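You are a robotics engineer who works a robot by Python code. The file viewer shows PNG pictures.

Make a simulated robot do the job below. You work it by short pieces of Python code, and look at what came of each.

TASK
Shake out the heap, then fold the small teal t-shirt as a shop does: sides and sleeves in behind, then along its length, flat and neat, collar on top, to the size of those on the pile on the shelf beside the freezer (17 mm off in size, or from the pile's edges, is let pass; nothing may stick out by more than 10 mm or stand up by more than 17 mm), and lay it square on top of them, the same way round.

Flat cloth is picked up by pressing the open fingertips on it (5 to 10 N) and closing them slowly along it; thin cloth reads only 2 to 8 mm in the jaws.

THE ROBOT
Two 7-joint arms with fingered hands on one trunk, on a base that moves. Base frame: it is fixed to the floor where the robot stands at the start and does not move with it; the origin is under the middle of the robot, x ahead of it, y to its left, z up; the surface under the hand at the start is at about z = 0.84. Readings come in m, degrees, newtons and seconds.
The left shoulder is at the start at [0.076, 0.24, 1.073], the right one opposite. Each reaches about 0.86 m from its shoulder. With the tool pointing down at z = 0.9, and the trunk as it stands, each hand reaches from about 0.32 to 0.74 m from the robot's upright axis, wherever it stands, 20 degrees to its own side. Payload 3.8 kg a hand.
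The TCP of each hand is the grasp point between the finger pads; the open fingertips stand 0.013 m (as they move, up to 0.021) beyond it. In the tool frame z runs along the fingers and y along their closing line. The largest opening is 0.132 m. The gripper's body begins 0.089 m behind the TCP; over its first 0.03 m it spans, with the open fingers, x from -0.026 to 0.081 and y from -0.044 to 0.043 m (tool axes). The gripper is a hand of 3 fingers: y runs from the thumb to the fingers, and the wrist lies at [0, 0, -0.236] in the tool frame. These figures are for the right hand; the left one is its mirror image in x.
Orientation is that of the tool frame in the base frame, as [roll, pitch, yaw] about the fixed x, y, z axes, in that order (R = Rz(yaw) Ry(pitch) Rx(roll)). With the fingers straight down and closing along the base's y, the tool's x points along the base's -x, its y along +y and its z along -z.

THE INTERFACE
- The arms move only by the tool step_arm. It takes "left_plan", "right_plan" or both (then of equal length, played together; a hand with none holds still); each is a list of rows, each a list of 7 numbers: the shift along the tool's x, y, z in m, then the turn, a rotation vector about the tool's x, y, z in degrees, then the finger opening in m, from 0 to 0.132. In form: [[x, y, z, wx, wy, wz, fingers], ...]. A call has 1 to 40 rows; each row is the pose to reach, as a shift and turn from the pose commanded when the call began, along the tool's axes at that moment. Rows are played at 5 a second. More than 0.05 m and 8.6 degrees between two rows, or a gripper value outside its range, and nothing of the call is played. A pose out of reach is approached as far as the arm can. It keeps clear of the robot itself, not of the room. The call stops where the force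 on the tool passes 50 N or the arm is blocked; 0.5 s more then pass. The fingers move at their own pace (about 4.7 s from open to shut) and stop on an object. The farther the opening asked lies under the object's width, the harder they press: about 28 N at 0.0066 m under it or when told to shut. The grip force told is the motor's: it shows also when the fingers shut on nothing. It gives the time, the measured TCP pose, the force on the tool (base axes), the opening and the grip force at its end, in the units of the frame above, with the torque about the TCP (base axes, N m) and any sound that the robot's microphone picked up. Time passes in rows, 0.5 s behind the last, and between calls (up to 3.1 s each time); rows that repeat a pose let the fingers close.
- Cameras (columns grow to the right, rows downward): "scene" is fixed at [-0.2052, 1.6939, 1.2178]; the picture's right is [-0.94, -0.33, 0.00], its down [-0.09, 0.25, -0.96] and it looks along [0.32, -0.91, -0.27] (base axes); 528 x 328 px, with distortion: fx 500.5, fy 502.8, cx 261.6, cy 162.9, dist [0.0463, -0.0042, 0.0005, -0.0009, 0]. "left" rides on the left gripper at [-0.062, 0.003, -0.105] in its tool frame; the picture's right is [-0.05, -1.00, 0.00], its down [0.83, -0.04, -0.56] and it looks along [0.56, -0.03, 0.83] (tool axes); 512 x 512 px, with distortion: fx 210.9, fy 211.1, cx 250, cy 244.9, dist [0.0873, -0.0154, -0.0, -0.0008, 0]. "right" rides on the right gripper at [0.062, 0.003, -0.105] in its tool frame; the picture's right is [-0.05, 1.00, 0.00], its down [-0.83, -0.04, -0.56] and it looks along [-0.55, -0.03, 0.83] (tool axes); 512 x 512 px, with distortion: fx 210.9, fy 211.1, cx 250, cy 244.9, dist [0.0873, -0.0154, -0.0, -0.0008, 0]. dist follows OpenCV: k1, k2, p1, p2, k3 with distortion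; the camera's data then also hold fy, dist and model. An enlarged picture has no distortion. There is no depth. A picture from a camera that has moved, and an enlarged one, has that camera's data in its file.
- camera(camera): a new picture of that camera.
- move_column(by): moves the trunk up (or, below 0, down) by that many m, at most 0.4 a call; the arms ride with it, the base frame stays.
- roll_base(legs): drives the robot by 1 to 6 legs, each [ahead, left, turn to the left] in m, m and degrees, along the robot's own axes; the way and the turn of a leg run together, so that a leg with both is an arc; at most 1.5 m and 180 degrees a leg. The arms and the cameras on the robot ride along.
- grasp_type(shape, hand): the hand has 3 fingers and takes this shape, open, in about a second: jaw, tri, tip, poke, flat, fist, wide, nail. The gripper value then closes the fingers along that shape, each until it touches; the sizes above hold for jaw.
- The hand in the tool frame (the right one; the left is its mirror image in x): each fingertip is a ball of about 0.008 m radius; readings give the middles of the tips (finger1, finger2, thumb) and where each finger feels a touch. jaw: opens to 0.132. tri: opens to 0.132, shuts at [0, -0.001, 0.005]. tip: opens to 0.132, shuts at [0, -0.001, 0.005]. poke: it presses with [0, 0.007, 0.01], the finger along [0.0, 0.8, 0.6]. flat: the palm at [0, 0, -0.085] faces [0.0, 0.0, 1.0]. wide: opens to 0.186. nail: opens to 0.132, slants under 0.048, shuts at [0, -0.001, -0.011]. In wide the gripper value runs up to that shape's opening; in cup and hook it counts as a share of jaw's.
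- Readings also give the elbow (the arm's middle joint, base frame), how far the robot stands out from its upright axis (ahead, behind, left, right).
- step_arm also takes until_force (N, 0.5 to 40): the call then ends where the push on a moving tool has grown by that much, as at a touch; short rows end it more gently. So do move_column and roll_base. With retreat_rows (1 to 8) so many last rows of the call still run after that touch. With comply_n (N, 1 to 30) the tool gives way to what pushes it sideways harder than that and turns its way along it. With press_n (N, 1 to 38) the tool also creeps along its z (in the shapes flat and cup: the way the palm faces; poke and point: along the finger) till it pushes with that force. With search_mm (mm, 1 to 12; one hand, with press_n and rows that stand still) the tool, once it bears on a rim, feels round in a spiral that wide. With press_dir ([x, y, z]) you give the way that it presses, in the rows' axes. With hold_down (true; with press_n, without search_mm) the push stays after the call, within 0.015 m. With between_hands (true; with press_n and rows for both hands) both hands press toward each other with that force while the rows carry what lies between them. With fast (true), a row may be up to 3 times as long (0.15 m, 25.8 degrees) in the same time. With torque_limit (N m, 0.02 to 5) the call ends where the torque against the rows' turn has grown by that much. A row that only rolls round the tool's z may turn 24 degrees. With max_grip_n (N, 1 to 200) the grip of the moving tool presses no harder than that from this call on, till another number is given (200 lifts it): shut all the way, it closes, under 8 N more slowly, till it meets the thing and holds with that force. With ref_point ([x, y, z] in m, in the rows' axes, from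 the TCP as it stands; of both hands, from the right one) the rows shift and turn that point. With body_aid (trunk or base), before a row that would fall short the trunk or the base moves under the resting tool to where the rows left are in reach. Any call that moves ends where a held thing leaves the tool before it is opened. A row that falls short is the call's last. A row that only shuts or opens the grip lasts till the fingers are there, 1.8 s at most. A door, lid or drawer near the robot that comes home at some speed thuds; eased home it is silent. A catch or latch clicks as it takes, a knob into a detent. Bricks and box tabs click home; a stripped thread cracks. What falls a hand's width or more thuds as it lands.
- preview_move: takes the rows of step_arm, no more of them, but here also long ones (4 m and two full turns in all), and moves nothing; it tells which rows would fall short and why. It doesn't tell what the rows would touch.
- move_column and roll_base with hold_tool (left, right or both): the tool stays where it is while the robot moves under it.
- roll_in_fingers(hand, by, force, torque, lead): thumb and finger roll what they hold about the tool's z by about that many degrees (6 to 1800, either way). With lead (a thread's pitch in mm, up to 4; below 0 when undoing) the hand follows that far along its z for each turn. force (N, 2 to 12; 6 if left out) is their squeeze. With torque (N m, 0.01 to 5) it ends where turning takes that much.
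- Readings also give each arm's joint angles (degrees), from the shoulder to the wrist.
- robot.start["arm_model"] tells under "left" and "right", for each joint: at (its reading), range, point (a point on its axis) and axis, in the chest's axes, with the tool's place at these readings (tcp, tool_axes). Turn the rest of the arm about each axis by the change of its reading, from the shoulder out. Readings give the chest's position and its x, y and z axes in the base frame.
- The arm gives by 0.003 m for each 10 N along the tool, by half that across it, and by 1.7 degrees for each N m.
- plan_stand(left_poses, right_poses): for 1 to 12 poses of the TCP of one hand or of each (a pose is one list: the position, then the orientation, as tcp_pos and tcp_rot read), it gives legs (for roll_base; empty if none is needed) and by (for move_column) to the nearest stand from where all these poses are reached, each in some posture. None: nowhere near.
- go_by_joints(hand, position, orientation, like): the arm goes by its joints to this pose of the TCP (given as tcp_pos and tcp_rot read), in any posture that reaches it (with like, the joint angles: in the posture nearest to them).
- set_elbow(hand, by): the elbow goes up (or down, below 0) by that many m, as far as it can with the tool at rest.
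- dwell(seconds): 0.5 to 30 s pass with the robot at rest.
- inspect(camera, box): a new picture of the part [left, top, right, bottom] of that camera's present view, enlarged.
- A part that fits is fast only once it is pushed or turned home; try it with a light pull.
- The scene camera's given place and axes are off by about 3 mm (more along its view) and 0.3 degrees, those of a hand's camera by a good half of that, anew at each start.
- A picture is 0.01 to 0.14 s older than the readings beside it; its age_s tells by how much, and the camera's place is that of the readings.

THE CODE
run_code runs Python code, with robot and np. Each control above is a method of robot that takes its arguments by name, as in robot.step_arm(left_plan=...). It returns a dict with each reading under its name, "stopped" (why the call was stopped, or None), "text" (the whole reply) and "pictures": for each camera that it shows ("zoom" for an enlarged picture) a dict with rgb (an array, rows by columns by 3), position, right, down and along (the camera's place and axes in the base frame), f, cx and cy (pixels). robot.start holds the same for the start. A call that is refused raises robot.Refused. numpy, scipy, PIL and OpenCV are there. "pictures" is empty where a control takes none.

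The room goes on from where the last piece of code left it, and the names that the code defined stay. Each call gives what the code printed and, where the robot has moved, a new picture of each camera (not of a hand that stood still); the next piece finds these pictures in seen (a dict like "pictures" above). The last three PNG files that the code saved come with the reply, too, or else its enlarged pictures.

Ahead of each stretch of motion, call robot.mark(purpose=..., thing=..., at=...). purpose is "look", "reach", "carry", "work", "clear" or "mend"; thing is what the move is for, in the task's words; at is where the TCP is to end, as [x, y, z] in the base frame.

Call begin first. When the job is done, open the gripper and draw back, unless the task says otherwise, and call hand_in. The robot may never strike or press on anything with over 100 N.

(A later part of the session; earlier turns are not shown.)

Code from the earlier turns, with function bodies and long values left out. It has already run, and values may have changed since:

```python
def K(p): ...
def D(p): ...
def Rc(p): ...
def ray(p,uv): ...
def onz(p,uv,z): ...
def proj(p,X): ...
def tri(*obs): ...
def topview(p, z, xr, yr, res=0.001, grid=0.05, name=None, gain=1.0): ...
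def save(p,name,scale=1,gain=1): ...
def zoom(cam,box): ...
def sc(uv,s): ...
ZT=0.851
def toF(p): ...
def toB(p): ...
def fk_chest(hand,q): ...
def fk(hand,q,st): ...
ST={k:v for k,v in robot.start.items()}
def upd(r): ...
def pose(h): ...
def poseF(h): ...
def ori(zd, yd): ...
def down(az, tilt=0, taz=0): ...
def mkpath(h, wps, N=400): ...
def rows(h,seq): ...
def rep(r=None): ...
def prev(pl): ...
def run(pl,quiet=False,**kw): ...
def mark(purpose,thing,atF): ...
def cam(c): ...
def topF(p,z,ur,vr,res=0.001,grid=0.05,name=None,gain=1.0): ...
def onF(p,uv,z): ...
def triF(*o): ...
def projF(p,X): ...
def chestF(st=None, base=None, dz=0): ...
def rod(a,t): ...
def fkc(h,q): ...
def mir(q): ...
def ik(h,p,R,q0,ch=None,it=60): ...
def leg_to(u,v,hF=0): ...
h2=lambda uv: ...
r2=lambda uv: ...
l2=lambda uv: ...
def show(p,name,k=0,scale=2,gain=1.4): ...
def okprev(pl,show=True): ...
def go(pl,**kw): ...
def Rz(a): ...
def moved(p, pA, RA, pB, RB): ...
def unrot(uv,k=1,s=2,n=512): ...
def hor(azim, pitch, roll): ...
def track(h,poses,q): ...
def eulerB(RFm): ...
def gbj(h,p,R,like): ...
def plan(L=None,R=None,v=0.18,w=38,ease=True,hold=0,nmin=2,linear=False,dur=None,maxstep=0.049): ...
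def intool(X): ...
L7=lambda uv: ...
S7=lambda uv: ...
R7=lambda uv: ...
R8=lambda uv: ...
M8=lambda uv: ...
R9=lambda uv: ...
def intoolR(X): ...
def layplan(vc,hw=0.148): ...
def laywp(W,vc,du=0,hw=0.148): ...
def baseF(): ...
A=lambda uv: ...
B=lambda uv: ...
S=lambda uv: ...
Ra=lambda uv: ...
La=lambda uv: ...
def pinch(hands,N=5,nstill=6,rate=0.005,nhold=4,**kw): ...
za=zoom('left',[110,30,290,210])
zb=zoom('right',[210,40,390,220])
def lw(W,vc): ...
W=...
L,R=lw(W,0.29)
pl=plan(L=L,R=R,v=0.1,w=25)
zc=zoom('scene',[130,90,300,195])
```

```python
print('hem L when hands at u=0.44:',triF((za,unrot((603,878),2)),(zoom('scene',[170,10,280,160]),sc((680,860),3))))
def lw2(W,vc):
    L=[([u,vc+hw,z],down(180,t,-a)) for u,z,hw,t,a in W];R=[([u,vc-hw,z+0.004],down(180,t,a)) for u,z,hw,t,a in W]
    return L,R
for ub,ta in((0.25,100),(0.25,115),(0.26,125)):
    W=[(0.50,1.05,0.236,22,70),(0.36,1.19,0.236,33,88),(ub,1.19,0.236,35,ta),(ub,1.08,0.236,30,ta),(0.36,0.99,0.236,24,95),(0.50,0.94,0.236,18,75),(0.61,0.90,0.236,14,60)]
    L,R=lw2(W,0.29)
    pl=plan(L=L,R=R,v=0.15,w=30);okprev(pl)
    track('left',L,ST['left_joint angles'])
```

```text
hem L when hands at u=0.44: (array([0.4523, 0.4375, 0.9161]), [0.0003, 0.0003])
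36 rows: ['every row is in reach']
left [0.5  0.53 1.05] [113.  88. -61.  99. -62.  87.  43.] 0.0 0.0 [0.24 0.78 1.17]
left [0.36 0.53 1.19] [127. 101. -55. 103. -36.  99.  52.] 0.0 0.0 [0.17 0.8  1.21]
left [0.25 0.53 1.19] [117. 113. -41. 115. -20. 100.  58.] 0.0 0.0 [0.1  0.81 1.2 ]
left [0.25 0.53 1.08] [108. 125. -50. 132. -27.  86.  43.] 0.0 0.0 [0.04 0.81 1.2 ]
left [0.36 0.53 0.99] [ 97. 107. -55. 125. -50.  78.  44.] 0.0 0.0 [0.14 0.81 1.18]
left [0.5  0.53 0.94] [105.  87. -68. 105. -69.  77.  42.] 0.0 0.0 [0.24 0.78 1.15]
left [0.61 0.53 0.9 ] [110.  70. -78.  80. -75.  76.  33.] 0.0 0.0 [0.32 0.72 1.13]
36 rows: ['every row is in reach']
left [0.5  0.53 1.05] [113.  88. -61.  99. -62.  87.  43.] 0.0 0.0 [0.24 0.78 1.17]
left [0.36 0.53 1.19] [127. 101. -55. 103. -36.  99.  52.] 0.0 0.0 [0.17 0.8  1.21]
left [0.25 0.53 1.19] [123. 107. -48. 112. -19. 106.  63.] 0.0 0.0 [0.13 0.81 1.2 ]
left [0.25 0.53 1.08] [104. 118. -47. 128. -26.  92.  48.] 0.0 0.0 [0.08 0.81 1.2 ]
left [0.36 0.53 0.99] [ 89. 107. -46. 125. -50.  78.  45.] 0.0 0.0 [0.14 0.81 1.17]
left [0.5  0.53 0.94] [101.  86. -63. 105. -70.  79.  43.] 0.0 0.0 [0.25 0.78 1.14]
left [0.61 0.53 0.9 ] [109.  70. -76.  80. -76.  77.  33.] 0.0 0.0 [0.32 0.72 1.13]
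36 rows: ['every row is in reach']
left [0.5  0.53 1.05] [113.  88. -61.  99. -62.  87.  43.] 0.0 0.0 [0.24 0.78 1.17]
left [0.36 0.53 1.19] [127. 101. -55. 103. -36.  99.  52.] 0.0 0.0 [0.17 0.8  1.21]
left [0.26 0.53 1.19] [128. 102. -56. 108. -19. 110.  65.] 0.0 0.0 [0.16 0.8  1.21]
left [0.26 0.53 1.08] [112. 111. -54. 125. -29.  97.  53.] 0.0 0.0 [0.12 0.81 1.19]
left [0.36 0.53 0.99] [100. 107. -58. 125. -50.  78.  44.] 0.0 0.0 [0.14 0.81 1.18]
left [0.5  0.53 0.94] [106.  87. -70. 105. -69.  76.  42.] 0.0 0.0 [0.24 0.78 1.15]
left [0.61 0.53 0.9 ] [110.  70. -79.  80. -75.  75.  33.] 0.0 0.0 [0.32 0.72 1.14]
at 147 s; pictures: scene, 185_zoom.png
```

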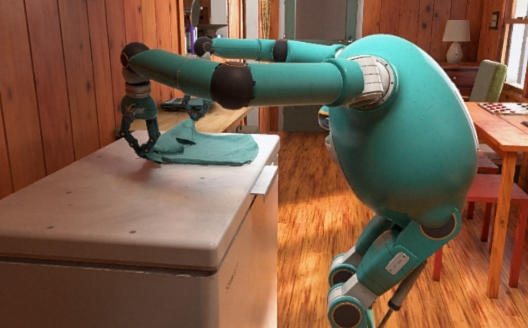

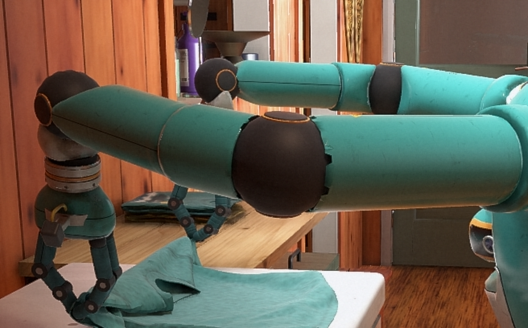

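```python
W=[(0.50,1.05,0.236,22,70),(0.37,1.185,0.236,33,88),(0.25,1.20,0.236,35,110)]
L,R=lw2(W,0.29)
pl=plan(L=L,R=R,v=[0.15,0.15,0.1],w=30)
mark('mend','tucked hem of the t-shirt',R[-1][0])
r=go(pl,quiet=True)
W=[(0.248,1.08,0.236,30,110),(0.35,0.99,0.236,24,95),(0.50,0.94,0.236,18,75),(0.61,0.90,0.236,14,60)]
L,R=lw2(W,0.29)
pl=plan(L=L,R=R,v=0.11,w=30)
mark('work','lay the t-shirt flat, face down',R[-1][0])
r=go(pl)
zc=zoom('scene',[130,90,300,195]);show(zc,'c.png',0,2,1.2)
```

```text
left F [0.6098 0.5272 0.9002] z [ 0.12 -0.21 -0.97] y [-0.99 -0.01 -0.12] w 0.0007 ff 12.8 f [-0.3, -0.8, 0.8] q [102.0, 68.5, -65.0, 79.5, -81.6, 81.8, 34.2]
right F [0.6094 0.054  0.9031] z [ 0.12  0.21 -0.97] y [-0.99  0.01 -0.12] w 0.0 ff 12.8 f [-0.4, 0.2, 0.5] q [106.2, 67.7, -70.6, 81.4, 100.2, -79.2, -142.3]
stopped: None t 157.4
at 157 s; pictures: scene, right, left, c.png
```

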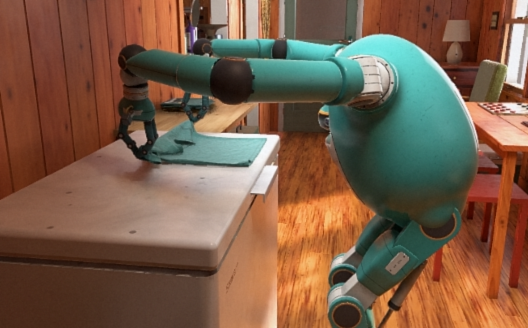

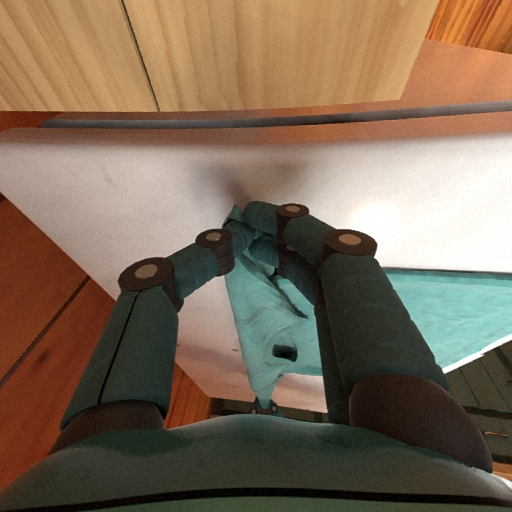

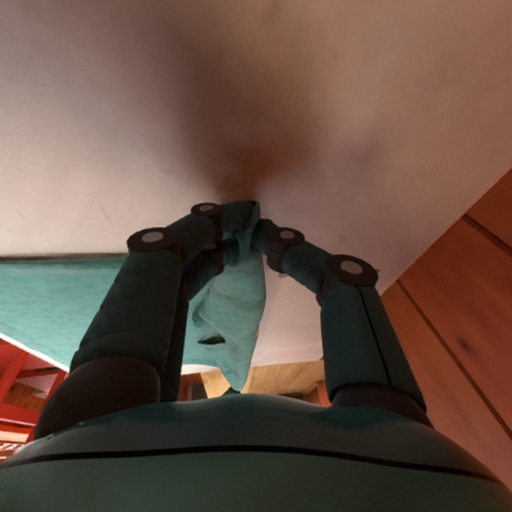

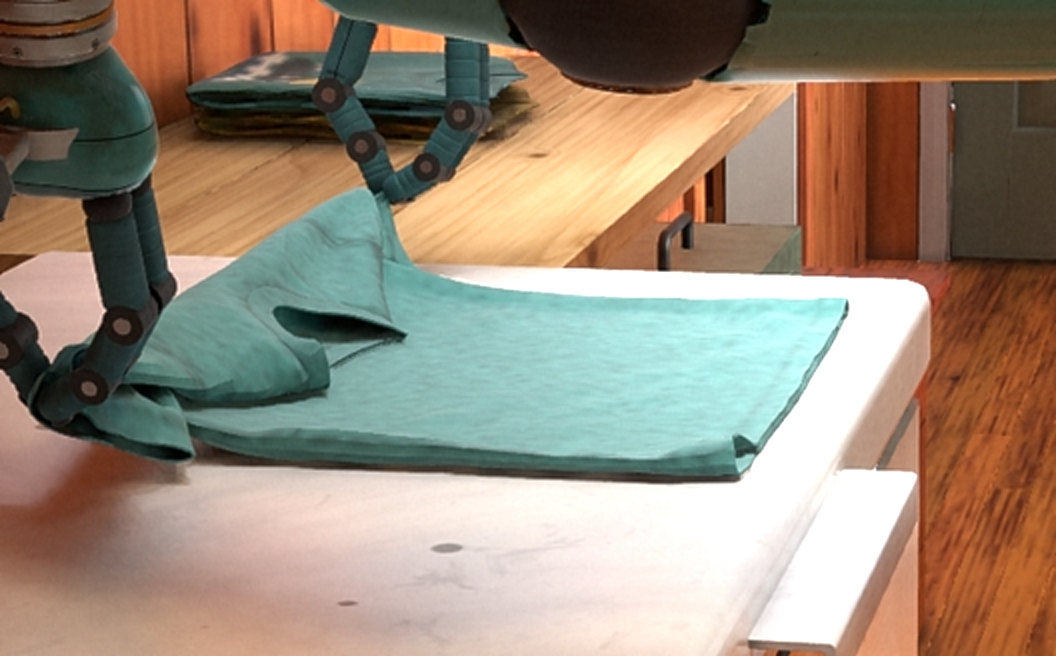

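```python
vc=0.29
L=[([0.615,vc+0.236,0.866],down(180,8,-60))];R=[([0.615,vc-0.234,0.871],down(180,8,60))]
pl=plan(L=L,R=R,v=0.05,w=20)
mark('work','lay the t-shirt flat, face down',R[-1][0])
r=go(pl)
L=[([0.615,vc+0.236,0.868],None,0.035),([0.61,vc+0.24,0.92],down(180,8,-70),0.05),([0.53,vc+0.19,1.05],down(180,10,-80),0.05)]
R=[([0.615,vc-0.234,0.873],None,0.035),([0.61,vc-0.24,0.925],down(180,8,70),0.05),([0.53,vc-0.19,1.05],down(180,10,80),0.05)]
pl=plan(L=L,R=R,v=[0.05,0.08,0.14],w=20)
mark('clear','t-shirt',R[-1][0])
r=go(pl)
```

```text
left F [0.6157 0.5263 0.8655] z [ 0.07 -0.12 -0.99] y [-1.   -0.01 -0.07] w 0.0007 ff 12.6 f [0.2, -0.5, 0.7] q [102.3, 63.7, -68.2, 75.3, -85.4, 83.6, 34.5]
right F [0.6148 0.0564 0.8719] z [ 0.06  0.12 -0.99] y [-1.    0.01 -0.06] w 0.0 ff 12.8 f [-0.1, -0.1, 0.3] q [107.7, 62.3, -75.2, 76.2, 98.0, -81.4, -141.9]
stopped: None t 159.2
left F [0.5298 0.4789 1.0501] z [ 0.03 -0.17 -0.99] y [-1.   -0.   -0.03] w 0.0488 ff 0.0 f [0.0, 0.1, 1.0] q [118.6, 69.7, -61.3, 87.5, -71.6, 102.0, 49.8]
right F [0.5297 0.099  1.0496] z [ 0.03  0.17 -0.98] y [-1.    0.01 -0.03] w 0.0496 ff 0.1 f [-0.3, -0.5, 0.3] q [123.5, 69.0, -68.3, 88.5, 111.1, -97.7, -127.6]
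stopped: None t 164.6
at 165 s; pictures: scene, right, left
```

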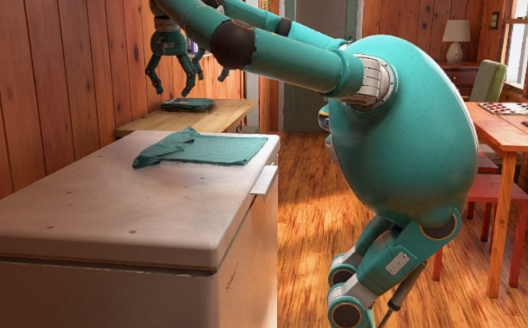

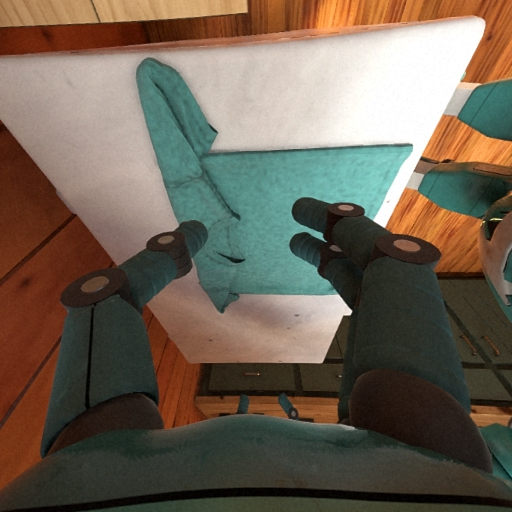

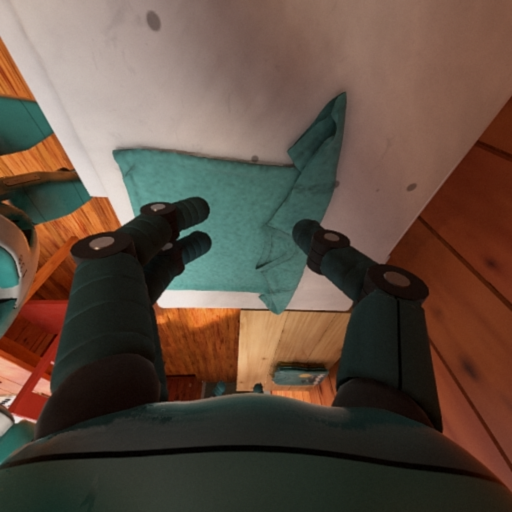

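```python
PL=cam('left');PR=cam('right')
topF(PL,ZT+0.0,(0.28,0.86),(0.0,0.6),res=0.0006,name='a.png',gain=1.2)
topF(PR,ZT+0.006,(0.28,0.86),(0.0,0.6),res=0.0006,name='b.png',gain=1.1)
zc=zoom('scene',[130,90,300,195]);show(zc,'c.png',0,2,1.2)
```

```text
at 165 s; pictures: a.png, b.png, c.png
```

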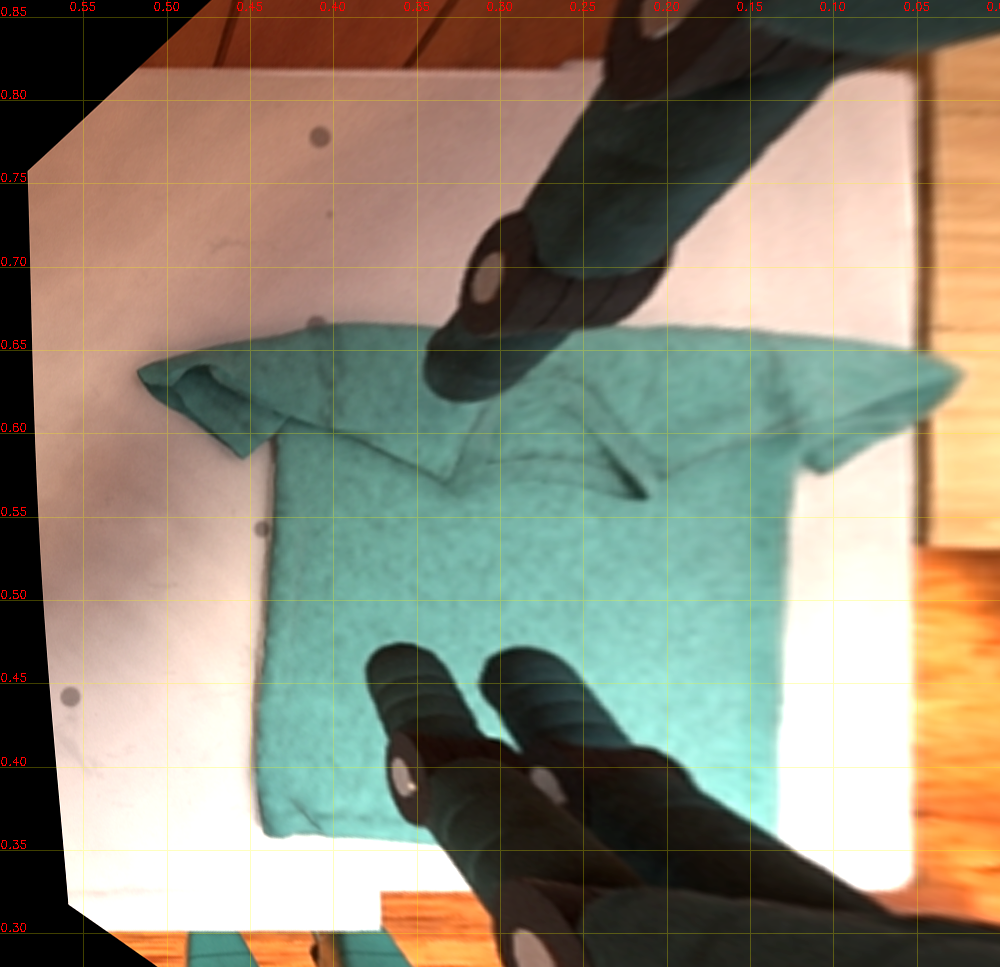

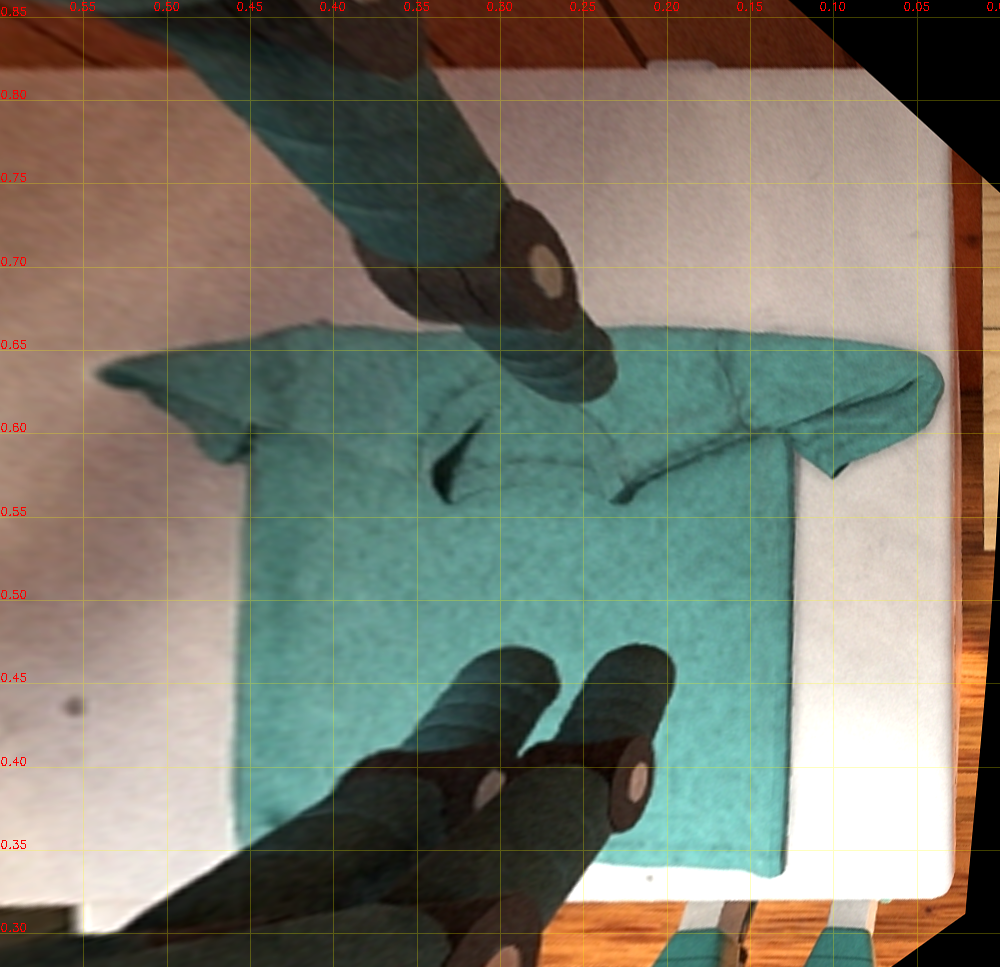

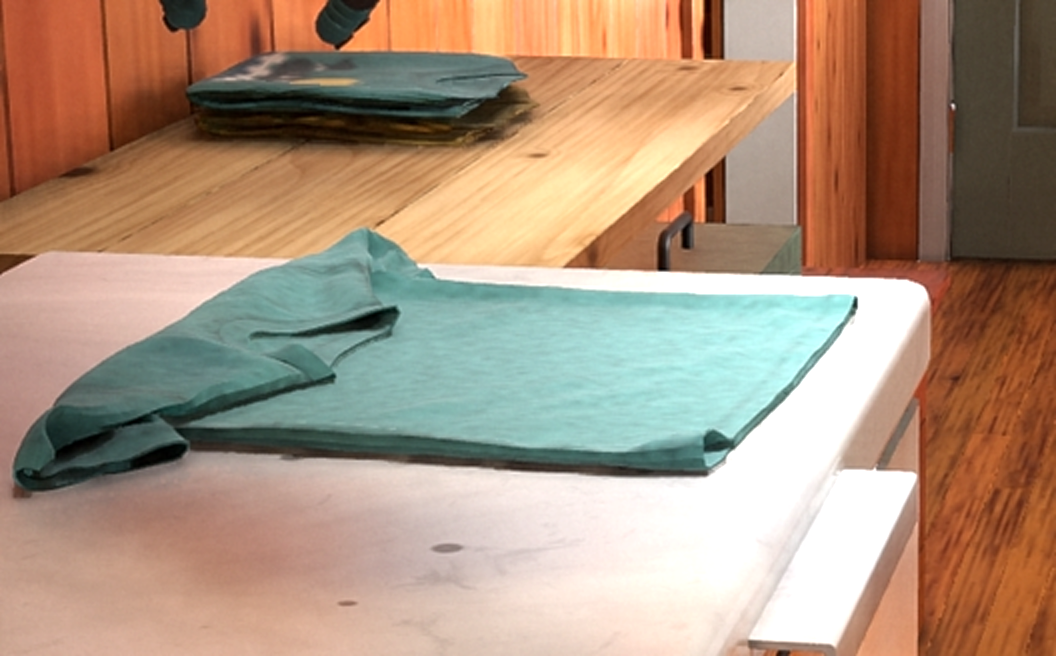

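```python
zLc=zoom('left',[235,200,320,285]);show(zLc,'a.png',1,2,1.7)
zRc=zoom('right',[180,190,265,275]);show(zRc,'b.png',3,2,1.5)
zSc=zoom('scene',[140,118,225,171]);show(zSc,'c.png',0,2,1.3)
```

```text
at 165 s; pictures: a.png, b.png, c.png
```

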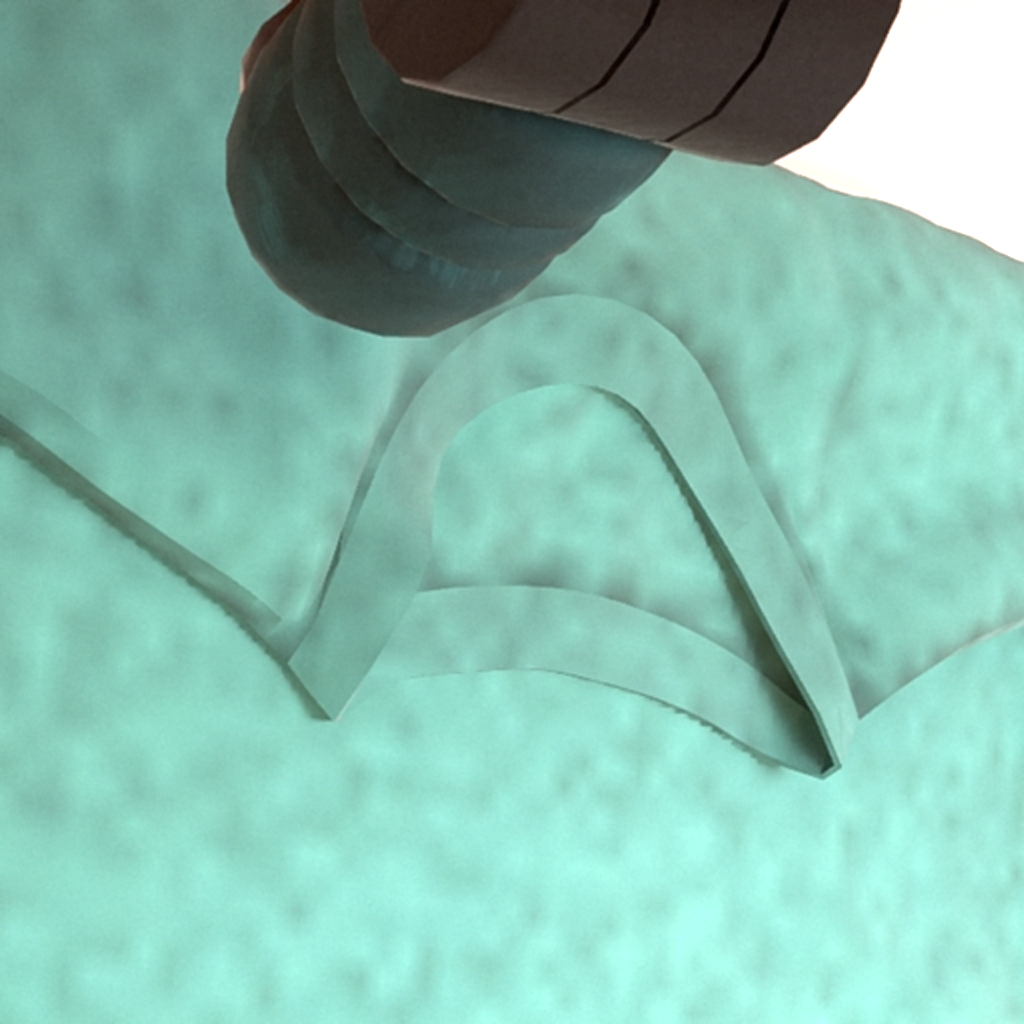

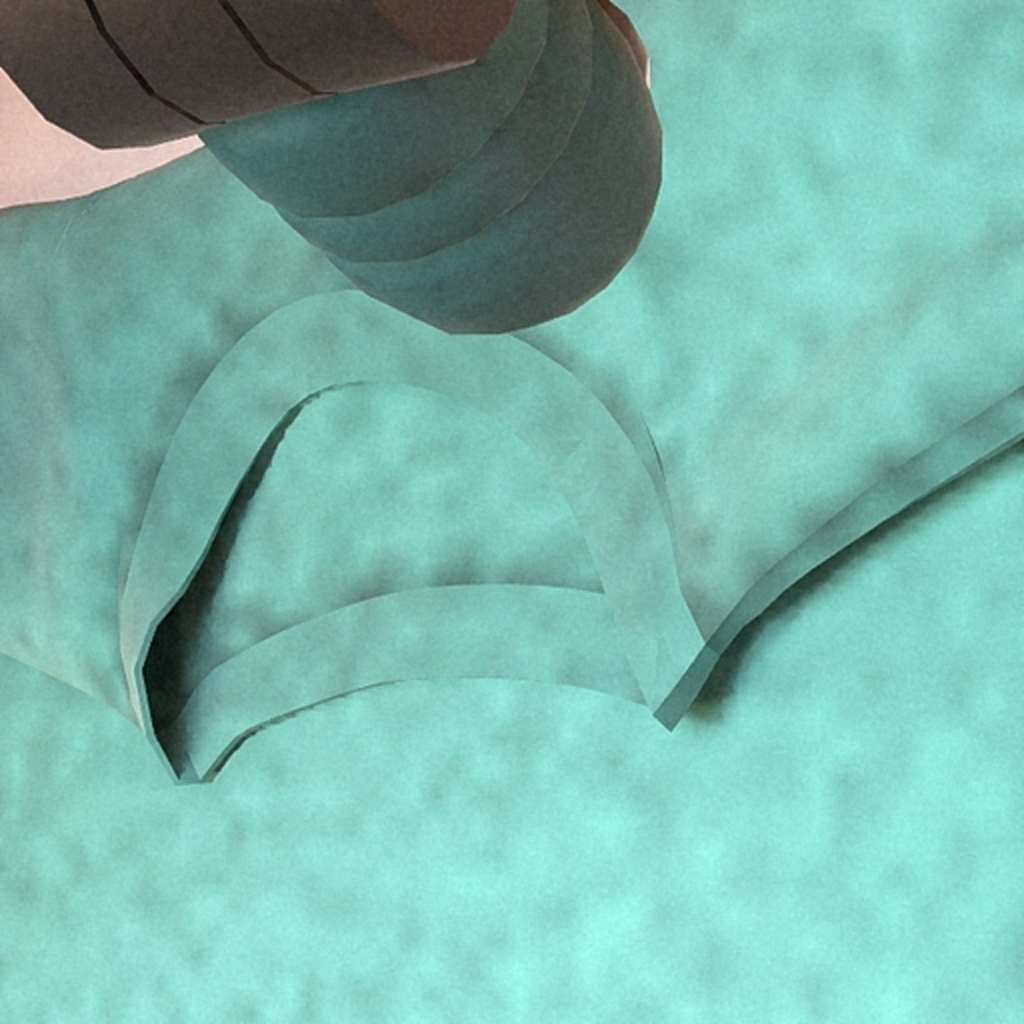

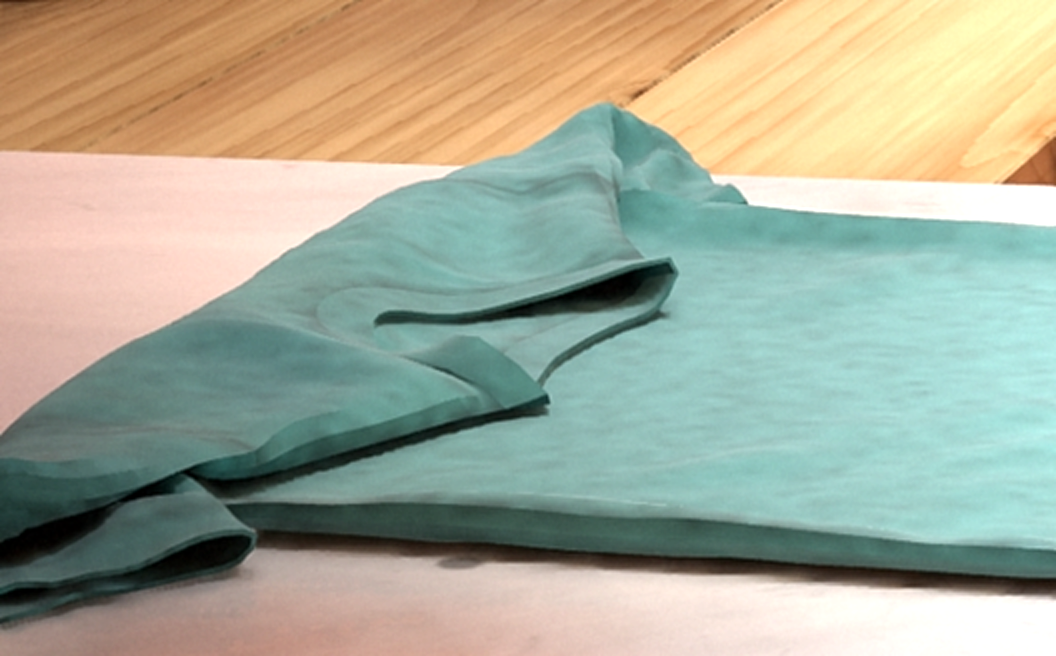

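```python
A=lambda uv:(zLc,unrot(uv,1));B=lambda uv:(zRc,unrot(uv,3));S=lambda uv:(zSc,sc(uv,2))
for nm,o in [('neck L',[A((332,719)),B((195,782)),S((549,403))]),('neck R',[A((832,772)),B((668,729)),S((675,272))]),
             ('band L top',[A((430,560)),B((140,660)),S((472,337))]),('front neck',[A((600,388)),B((350,382)),S((377,318))])]:
    X,e=triF(*o);print(nm,X,e)
print('L edge',onF(zLc,[unrot(uv,1) for uv in((332,719),(150,555),(5,440))],0.857))
print('R edge',onF(zRc,[unrot(uv,3) for uv in((668,729),(850,540),(1020,435))],0.866))
ch=chestF()
for u,t in((0.755,18),(0.755,24),(0.77,28)):
    track('left',[([u,0.37,0.87],down(180,t,-15))],ST['left_joint angles']);track('right',[([u,0.19,0.875],down(180,t,15))],ST['right_joint angles'])
```

```text
neck L [0.5571 0.3288 0.8582] [0.0029, 0.0007, 0.0023]
neck R [0.5565 0.2266 0.8661] [0.0033, 0.0009, 0.0025]
band L top [0.5772 0.3248 0.8731] [0.0047, 0.0021, 0.0027]
front neck [0.6135 0.2842 0.8659] [0.0014, 0.0003, 0.0013]
L edge [[0.5601 0.3286 0.857 ]
 [0.5795 0.3609 0.857 ]
 [0.5914 0.3839 0.857 ]]
R edge [[0.5556 0.2264 0.866 ]
 [0.577  0.1967 0.866 ]
 [0.5863 0.1723 0.866 ]]
left [0.76 0.37 0.87] [117.  20. -79.  14. -87.  72.  19.] 0.0 0.0 [0.39 0.46 1.09]
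right [0.76 0.19 0.88] [ 117.   21.  -77.   15.   91.  -73. -160.] 0.0 0.0 [0.39 0.1  1.1 ]
left [0.76 0.37 0.87] [114.  34. -79.  42. -94.  65.  35.] 0.0 0.0 [0.4  0.53 1.09]
right [0.76 0.19 0.88] [ 114.   33.  -79.   43.   86.  -66. -144.] 0.0 0.0 [0.4  0.02 1.1 ]
left [0.77 0.37 0.87] [113.  34. -78.  42. -96.  61.  35.] 0.0 0.0 [0.4  0.53 1.09]
right [0.77 0.19 0.88] [ 114.   34.  -79.   43.   84.  -61. -144.] 0.0 0.0 [0.4  0.02 1.09]
at 165 s; pictures: none, as the robot has not moved
```

```python
print(ST['left_fingertips'],ST['right_fingertips'])
gL=np.array([0.592,0.368,0.8675]);gR=np.array([0.587,0.191,0.873])
RLg=down(160,4,-70);RRg=down(200,4,70)
pl=plan(L=[(gL+[-0.005,0.006,0.06],RLg,0.045),(gL,RLg,0.045)],R=[(gR+[-0.005,-0.006,0.06],RRg,0.045),(gR,RRg,0.045)],v=[0.13,0.06],hold=1)
mark('reach','folded-back shoulders of the t-shirt',gR)
r=go(pl);print(ST['left_fingertips'],ST['right_fingertips'])
za=zoom('left',[160,150,340,330]);show(za,'a.png',1,1.5,1.7)
zb=zoom('right',[160,150,340,330]);show(zb,'b.png',3,1.5,1.5)
zc=zoom('scene',[140,118,225,171]);show(zc,'c.png',0,2,1.3)
```

```text
[[-0.0122, 0.034, 0.0059], [0.0121, 0.033, 0.0053], [0.0002, -0.0336, 0.0045]] [[0.0123, 0.0335, 0.0042], [-0.0115, 0.0324, 0.0049], [0.0001, -0.0339, 0.0036]]
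left F [0.5927 0.3689 0.8676] z [ 0.03 -0.07 -1.  ] y [-0.94  0.34 -0.05] w 0.0451 ff 0.1 f [-0.1, -0.1, 0.7] q [108.8, 45.5, -71.0, 74.7, -88.8, 87.7, 32.9]
right F [0.5874 0.1918 0.8728] z [ 0.03  0.07 -1.  ] y [-0.94 -0.34 -0.05] w 0.0462 ff 0.0 f [-0.1, -0.3, 0.8] q [111.7, 46.4, -75.2, 76.4, 94.3, -85.7, -145.5]
stopped: None t 167.9
[[-0.012, 0.0312, 0.006], [0.012, 0.0316, 0.0064], [-0.0005, -0.0321, 0.0045]] [[0.0118, 0.0312, 0.0051], [-0.0129, 0.0309, 0.0051], [0.0003, -0.0308, 0.0036]]
at 168 s; pictures: scene, right, left, a.png, b.png, c.png
```

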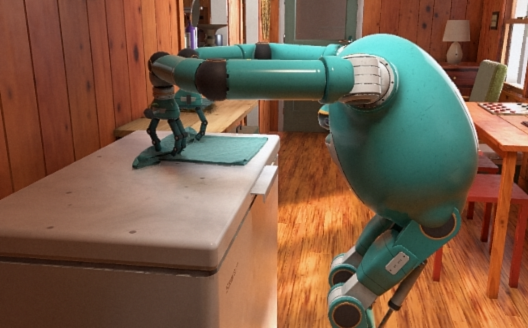

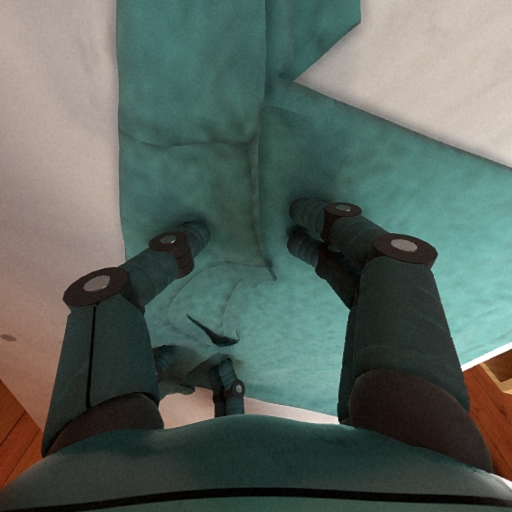

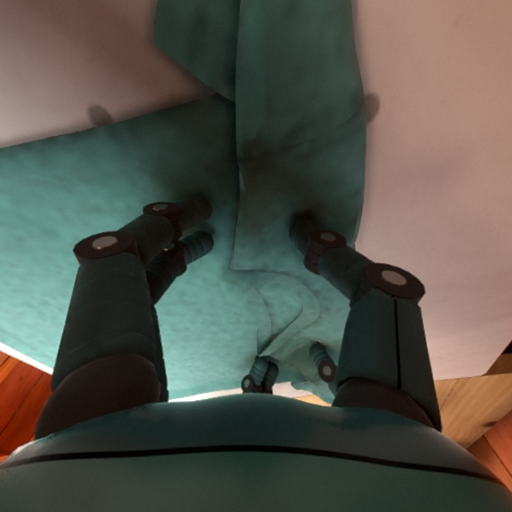

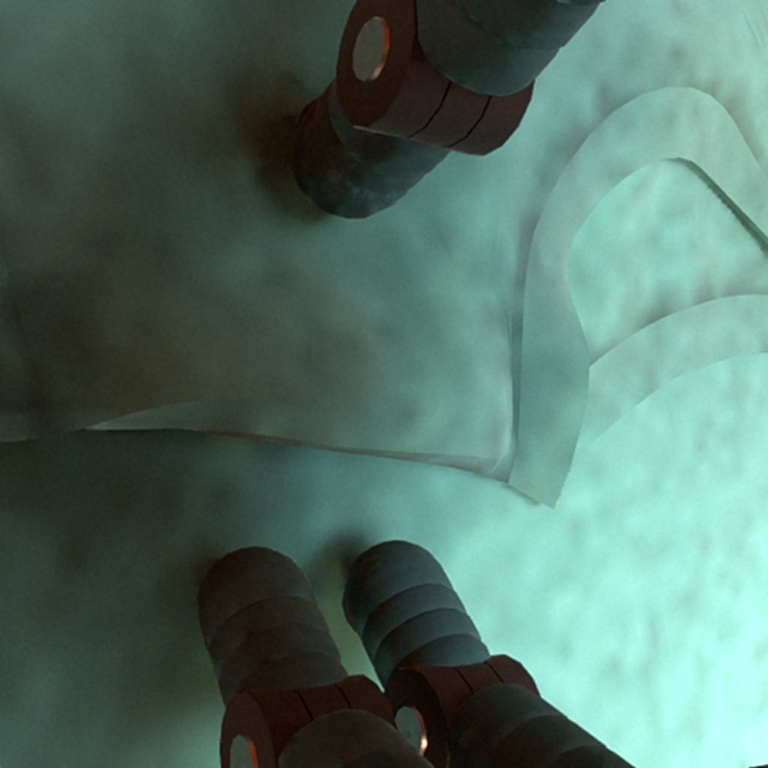

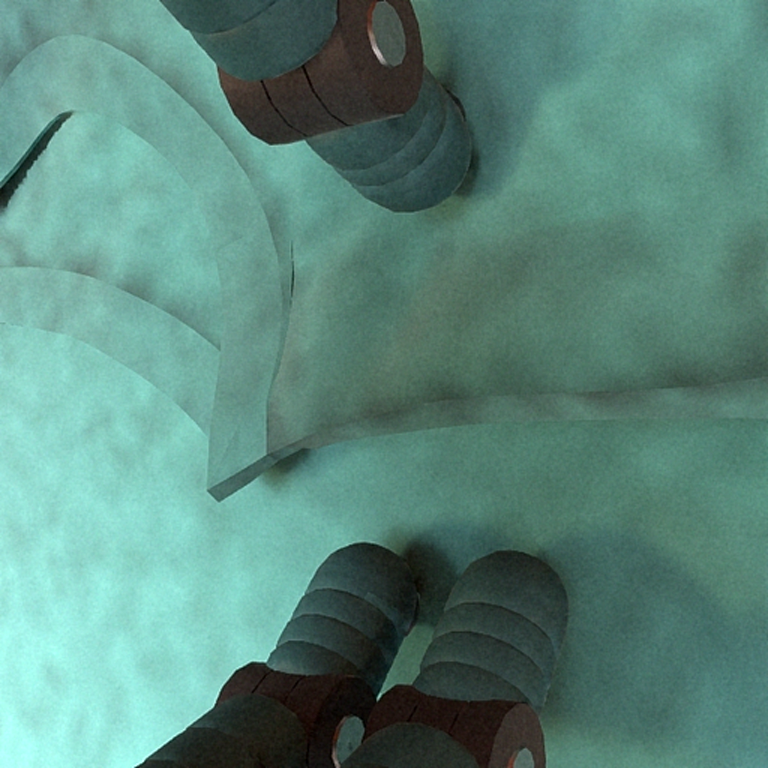

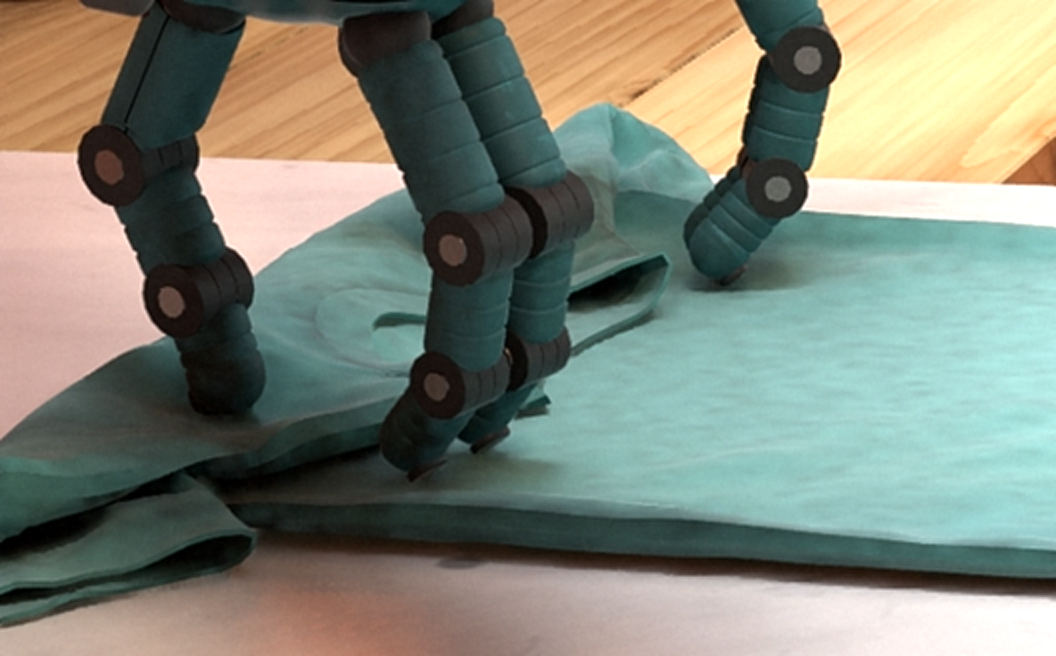

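```python
dz=np.array([0,0,-0.0015])
pl=plan(L=[(gL+dz,RLg,0.04),(gL+dz,RLg,0.0)],R=[(gR+dz,RRg,0.04),(gR+dz,RRg,0.0)],hold=4)
mark('reach','folded-back shoulders of the t-shirt',gR+dz)
r=run(pl)
pl=plan(L=[(gL+[0.012,0,0.04],RLg)],R=[(gR+[0.012,0,0.04],RRg)],v=0.06)
mark('work','turn the collar part forward',gR+[0.012,0,0.04])
r=run(pl)
zc=zoom('scene',[130,105,235,171]);show(zc,'c.png',0,2,1.3)
```

```text
left F [0.5919 0.3679 0.8669] z [ 0.02 -0.06 -1.  ] y [-0.94  0.34 -0.04] w 0.0274 ff 0.2 f [-0.1, 0.2, 0.8] q [109.4, 45.4, -71.0, 74.9, -88.9, 88.3, 33.3]
right F [0.587  0.1905 0.8723] z [ 0.03  0.07 -1.  ] y [-0.94 -0.34 -0.05] w 0.0278 ff 0.0 f [0.1, -0.3, 0.3] q [112.9, 47.0, -76.6, 76.7, 95.4, -85.1, -145.5]
stopped: stopped in row 3 (right hand): the held thing left the tool; the commanded pose is now the measured one t 168.7
left F [0.6033 0.3682 0.9074] z [ 0.03 -0.07 -1.  ] y [-0.94  0.34 -0.05] w 0.0 ff 21.2 f [-0.1, -0.3, 0.4] q [113.1, 44.7, -69.6, 70.2, -86.9, 91.9, 30.6]
right F [0.5988 0.1915 0.9132] z [ 0.03  0.07 -1.  ] y [-0.94 -0.34 -0.05] w 0.0 ff 19.8 f [-0.3, -0.3, 0.1] q [116.3, 45.9, -74.6, 71.7, 97.1, -89.5, -148.2]
stopped: None t 170.4
at 171 s; pictures: scene, right, left, c.png
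```

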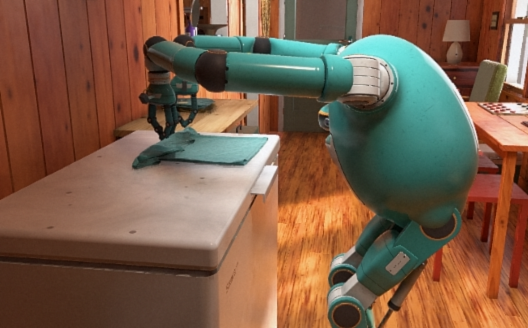

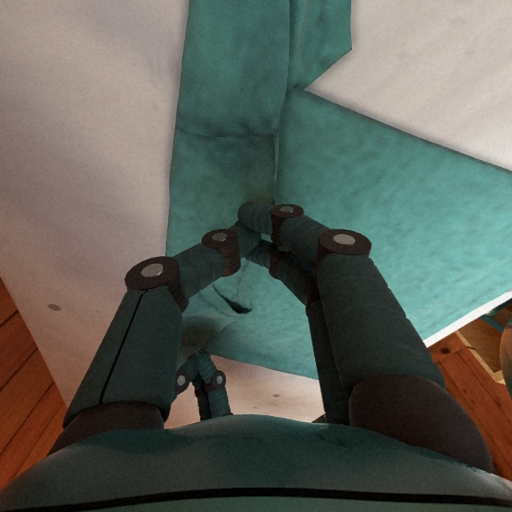

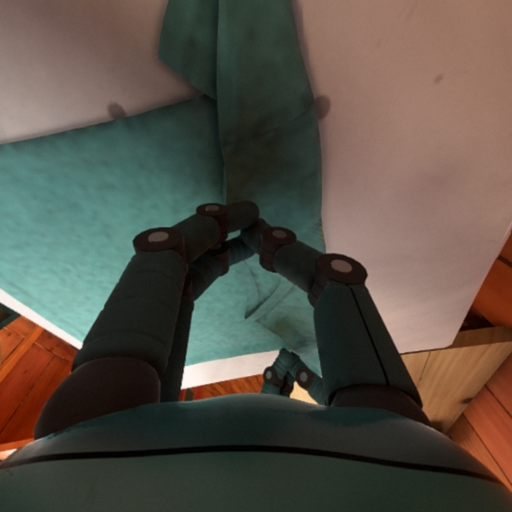

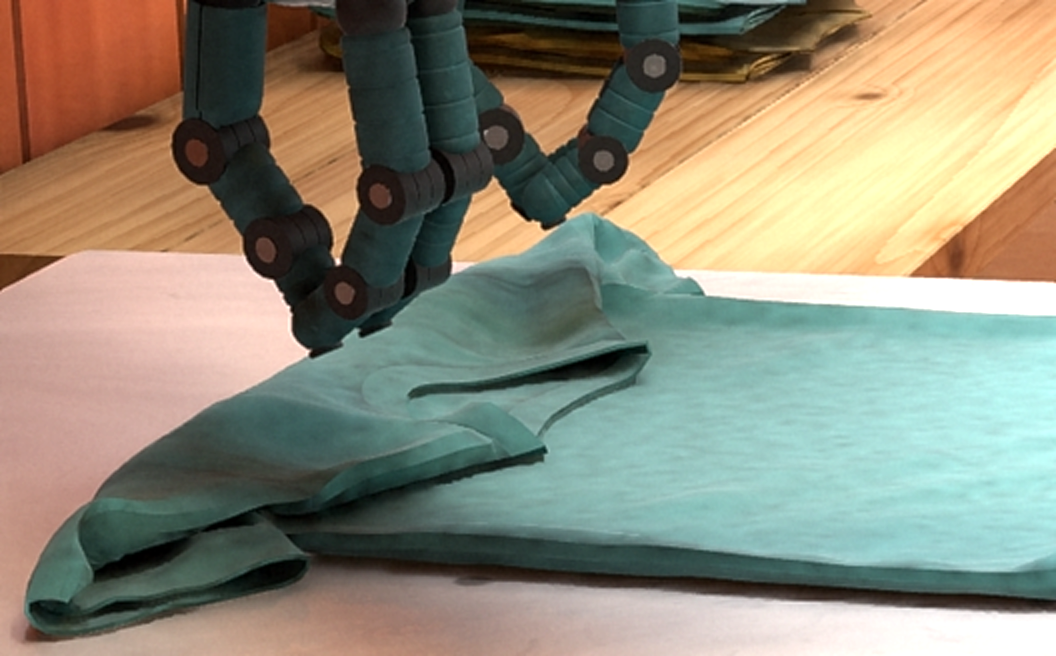

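```python
gL2=gL+dz;gR2=gR+dz
pl=plan(L=[(gL2+[0.003,0,0.03],RLg,0.04),(gL2,RLg,0.045)],R=[(gR2+[0.003,0,0.03],RRg,0.04),(gR2,RRg,0.045)],v=0.05,hold=1)
mark('mend','folded-back shoulders of the t-shirt',gR2)
r=run(pl);assert not r['stopped']
def close(tg,rate=0.005,nhold=4,**kw):
    for k in range(4):
        g0={h:ST[h+'_grip_width'] for h in tg}
        n=max(1,int(np.ceil(max(g0.values())/rate)))
        pl={h:[(p,R,g0[h]*(1-(i+1)/n)) for i in range(n)]+[(p,R,0.0)]*nhold for h,(p,R) in tg.items()}
        r=run(pl,**kw)
        if not r['stopped']: return r
        if 'left the tool' not in r['stopped']: raise RuntimeError(r['stopped'])
    raise RuntimeError('closing')
r=close({'left':(gL2,RLg),'right':(gR2,RRg)})
za=zoom('left',[160,150,340,330]);show(za,'a.png',1,1.5,1.7)
zb=zoom('right',[160,150,340,330]);show(zb,'b.png',3,1.5,1.5)
zc=zoom('scene',[140,118,225,171]);show(zc,'c.png',0,2,1.3)
```

```text
left F [0.5924 0.3681 0.8661] z [ 0.03 -0.07 -1.  ] y [-0.94  0.34 -0.05] w 0.044 ff 0.1 f [0.2, -0.1, 0.9] q [109.1, 45.6, -70.6, 74.9, -88.9, 88.2, 33.1]
right F [0.587  0.1905 0.8711] z [ 0.03  0.07 -1.  ] y [-0.94 -0.34 -0.05] w 0.0437 ff 0.0 f [0.0, -0.9, 1.4] q [112.9, 47.0, -76.5, 76.8, 95.2, -85.1, -144.9]
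stopped: None t 174.0
left F [0.5925 0.3682 0.8662] z [ 0.02 -0.06 -1.  ] y [-0.94  0.35 -0.04] w 0.03 ff 0.2 f [0.3, -0.1, 0.7] q [109.4, 45.3, -70.8, 74.6, -88.9, 88.6, 32.6]
right F [0.587  0.1905 0.8712] z [ 0.02  0.06 -1.  ] y [-0.94 -0.34 -0.04] w 0.027 ff 0.0 f [0.2, -0.4, 0.5] q [112.9, 46.7, -76.4, 76.1, 95.6, -85.6, -145.8]
stopped: stopped in row 3 (right hand): the held thing left the tool; the commanded pose is now the measured one t 175.0
left F [0.5924 0.3679 0.8663] z [ 0.02 -0.06 -1.  ] y [-0.94  0.34 -0.05] w 0.0063 ff 27.8 f [0.3, 0.2, 0.9] q [109.3, 45.4, -70.7, 74.8, -88.9, 88.4, 32.9]
right F [0.5871 0.1907 0.8714] z [ 0.03  0.07 -1.  ] y [-0.94 -0.34 -0.05] w 0.0026 ff 28.3 f [-0.5, -0.4, 0.7] q [112.8, 47.0, -76.4, 76.8, 95.2, -85.2, -145.4]
stopped: None t 177.7
at 178 s; pictures: scene, right, left, a.png, b.png, c.png
```

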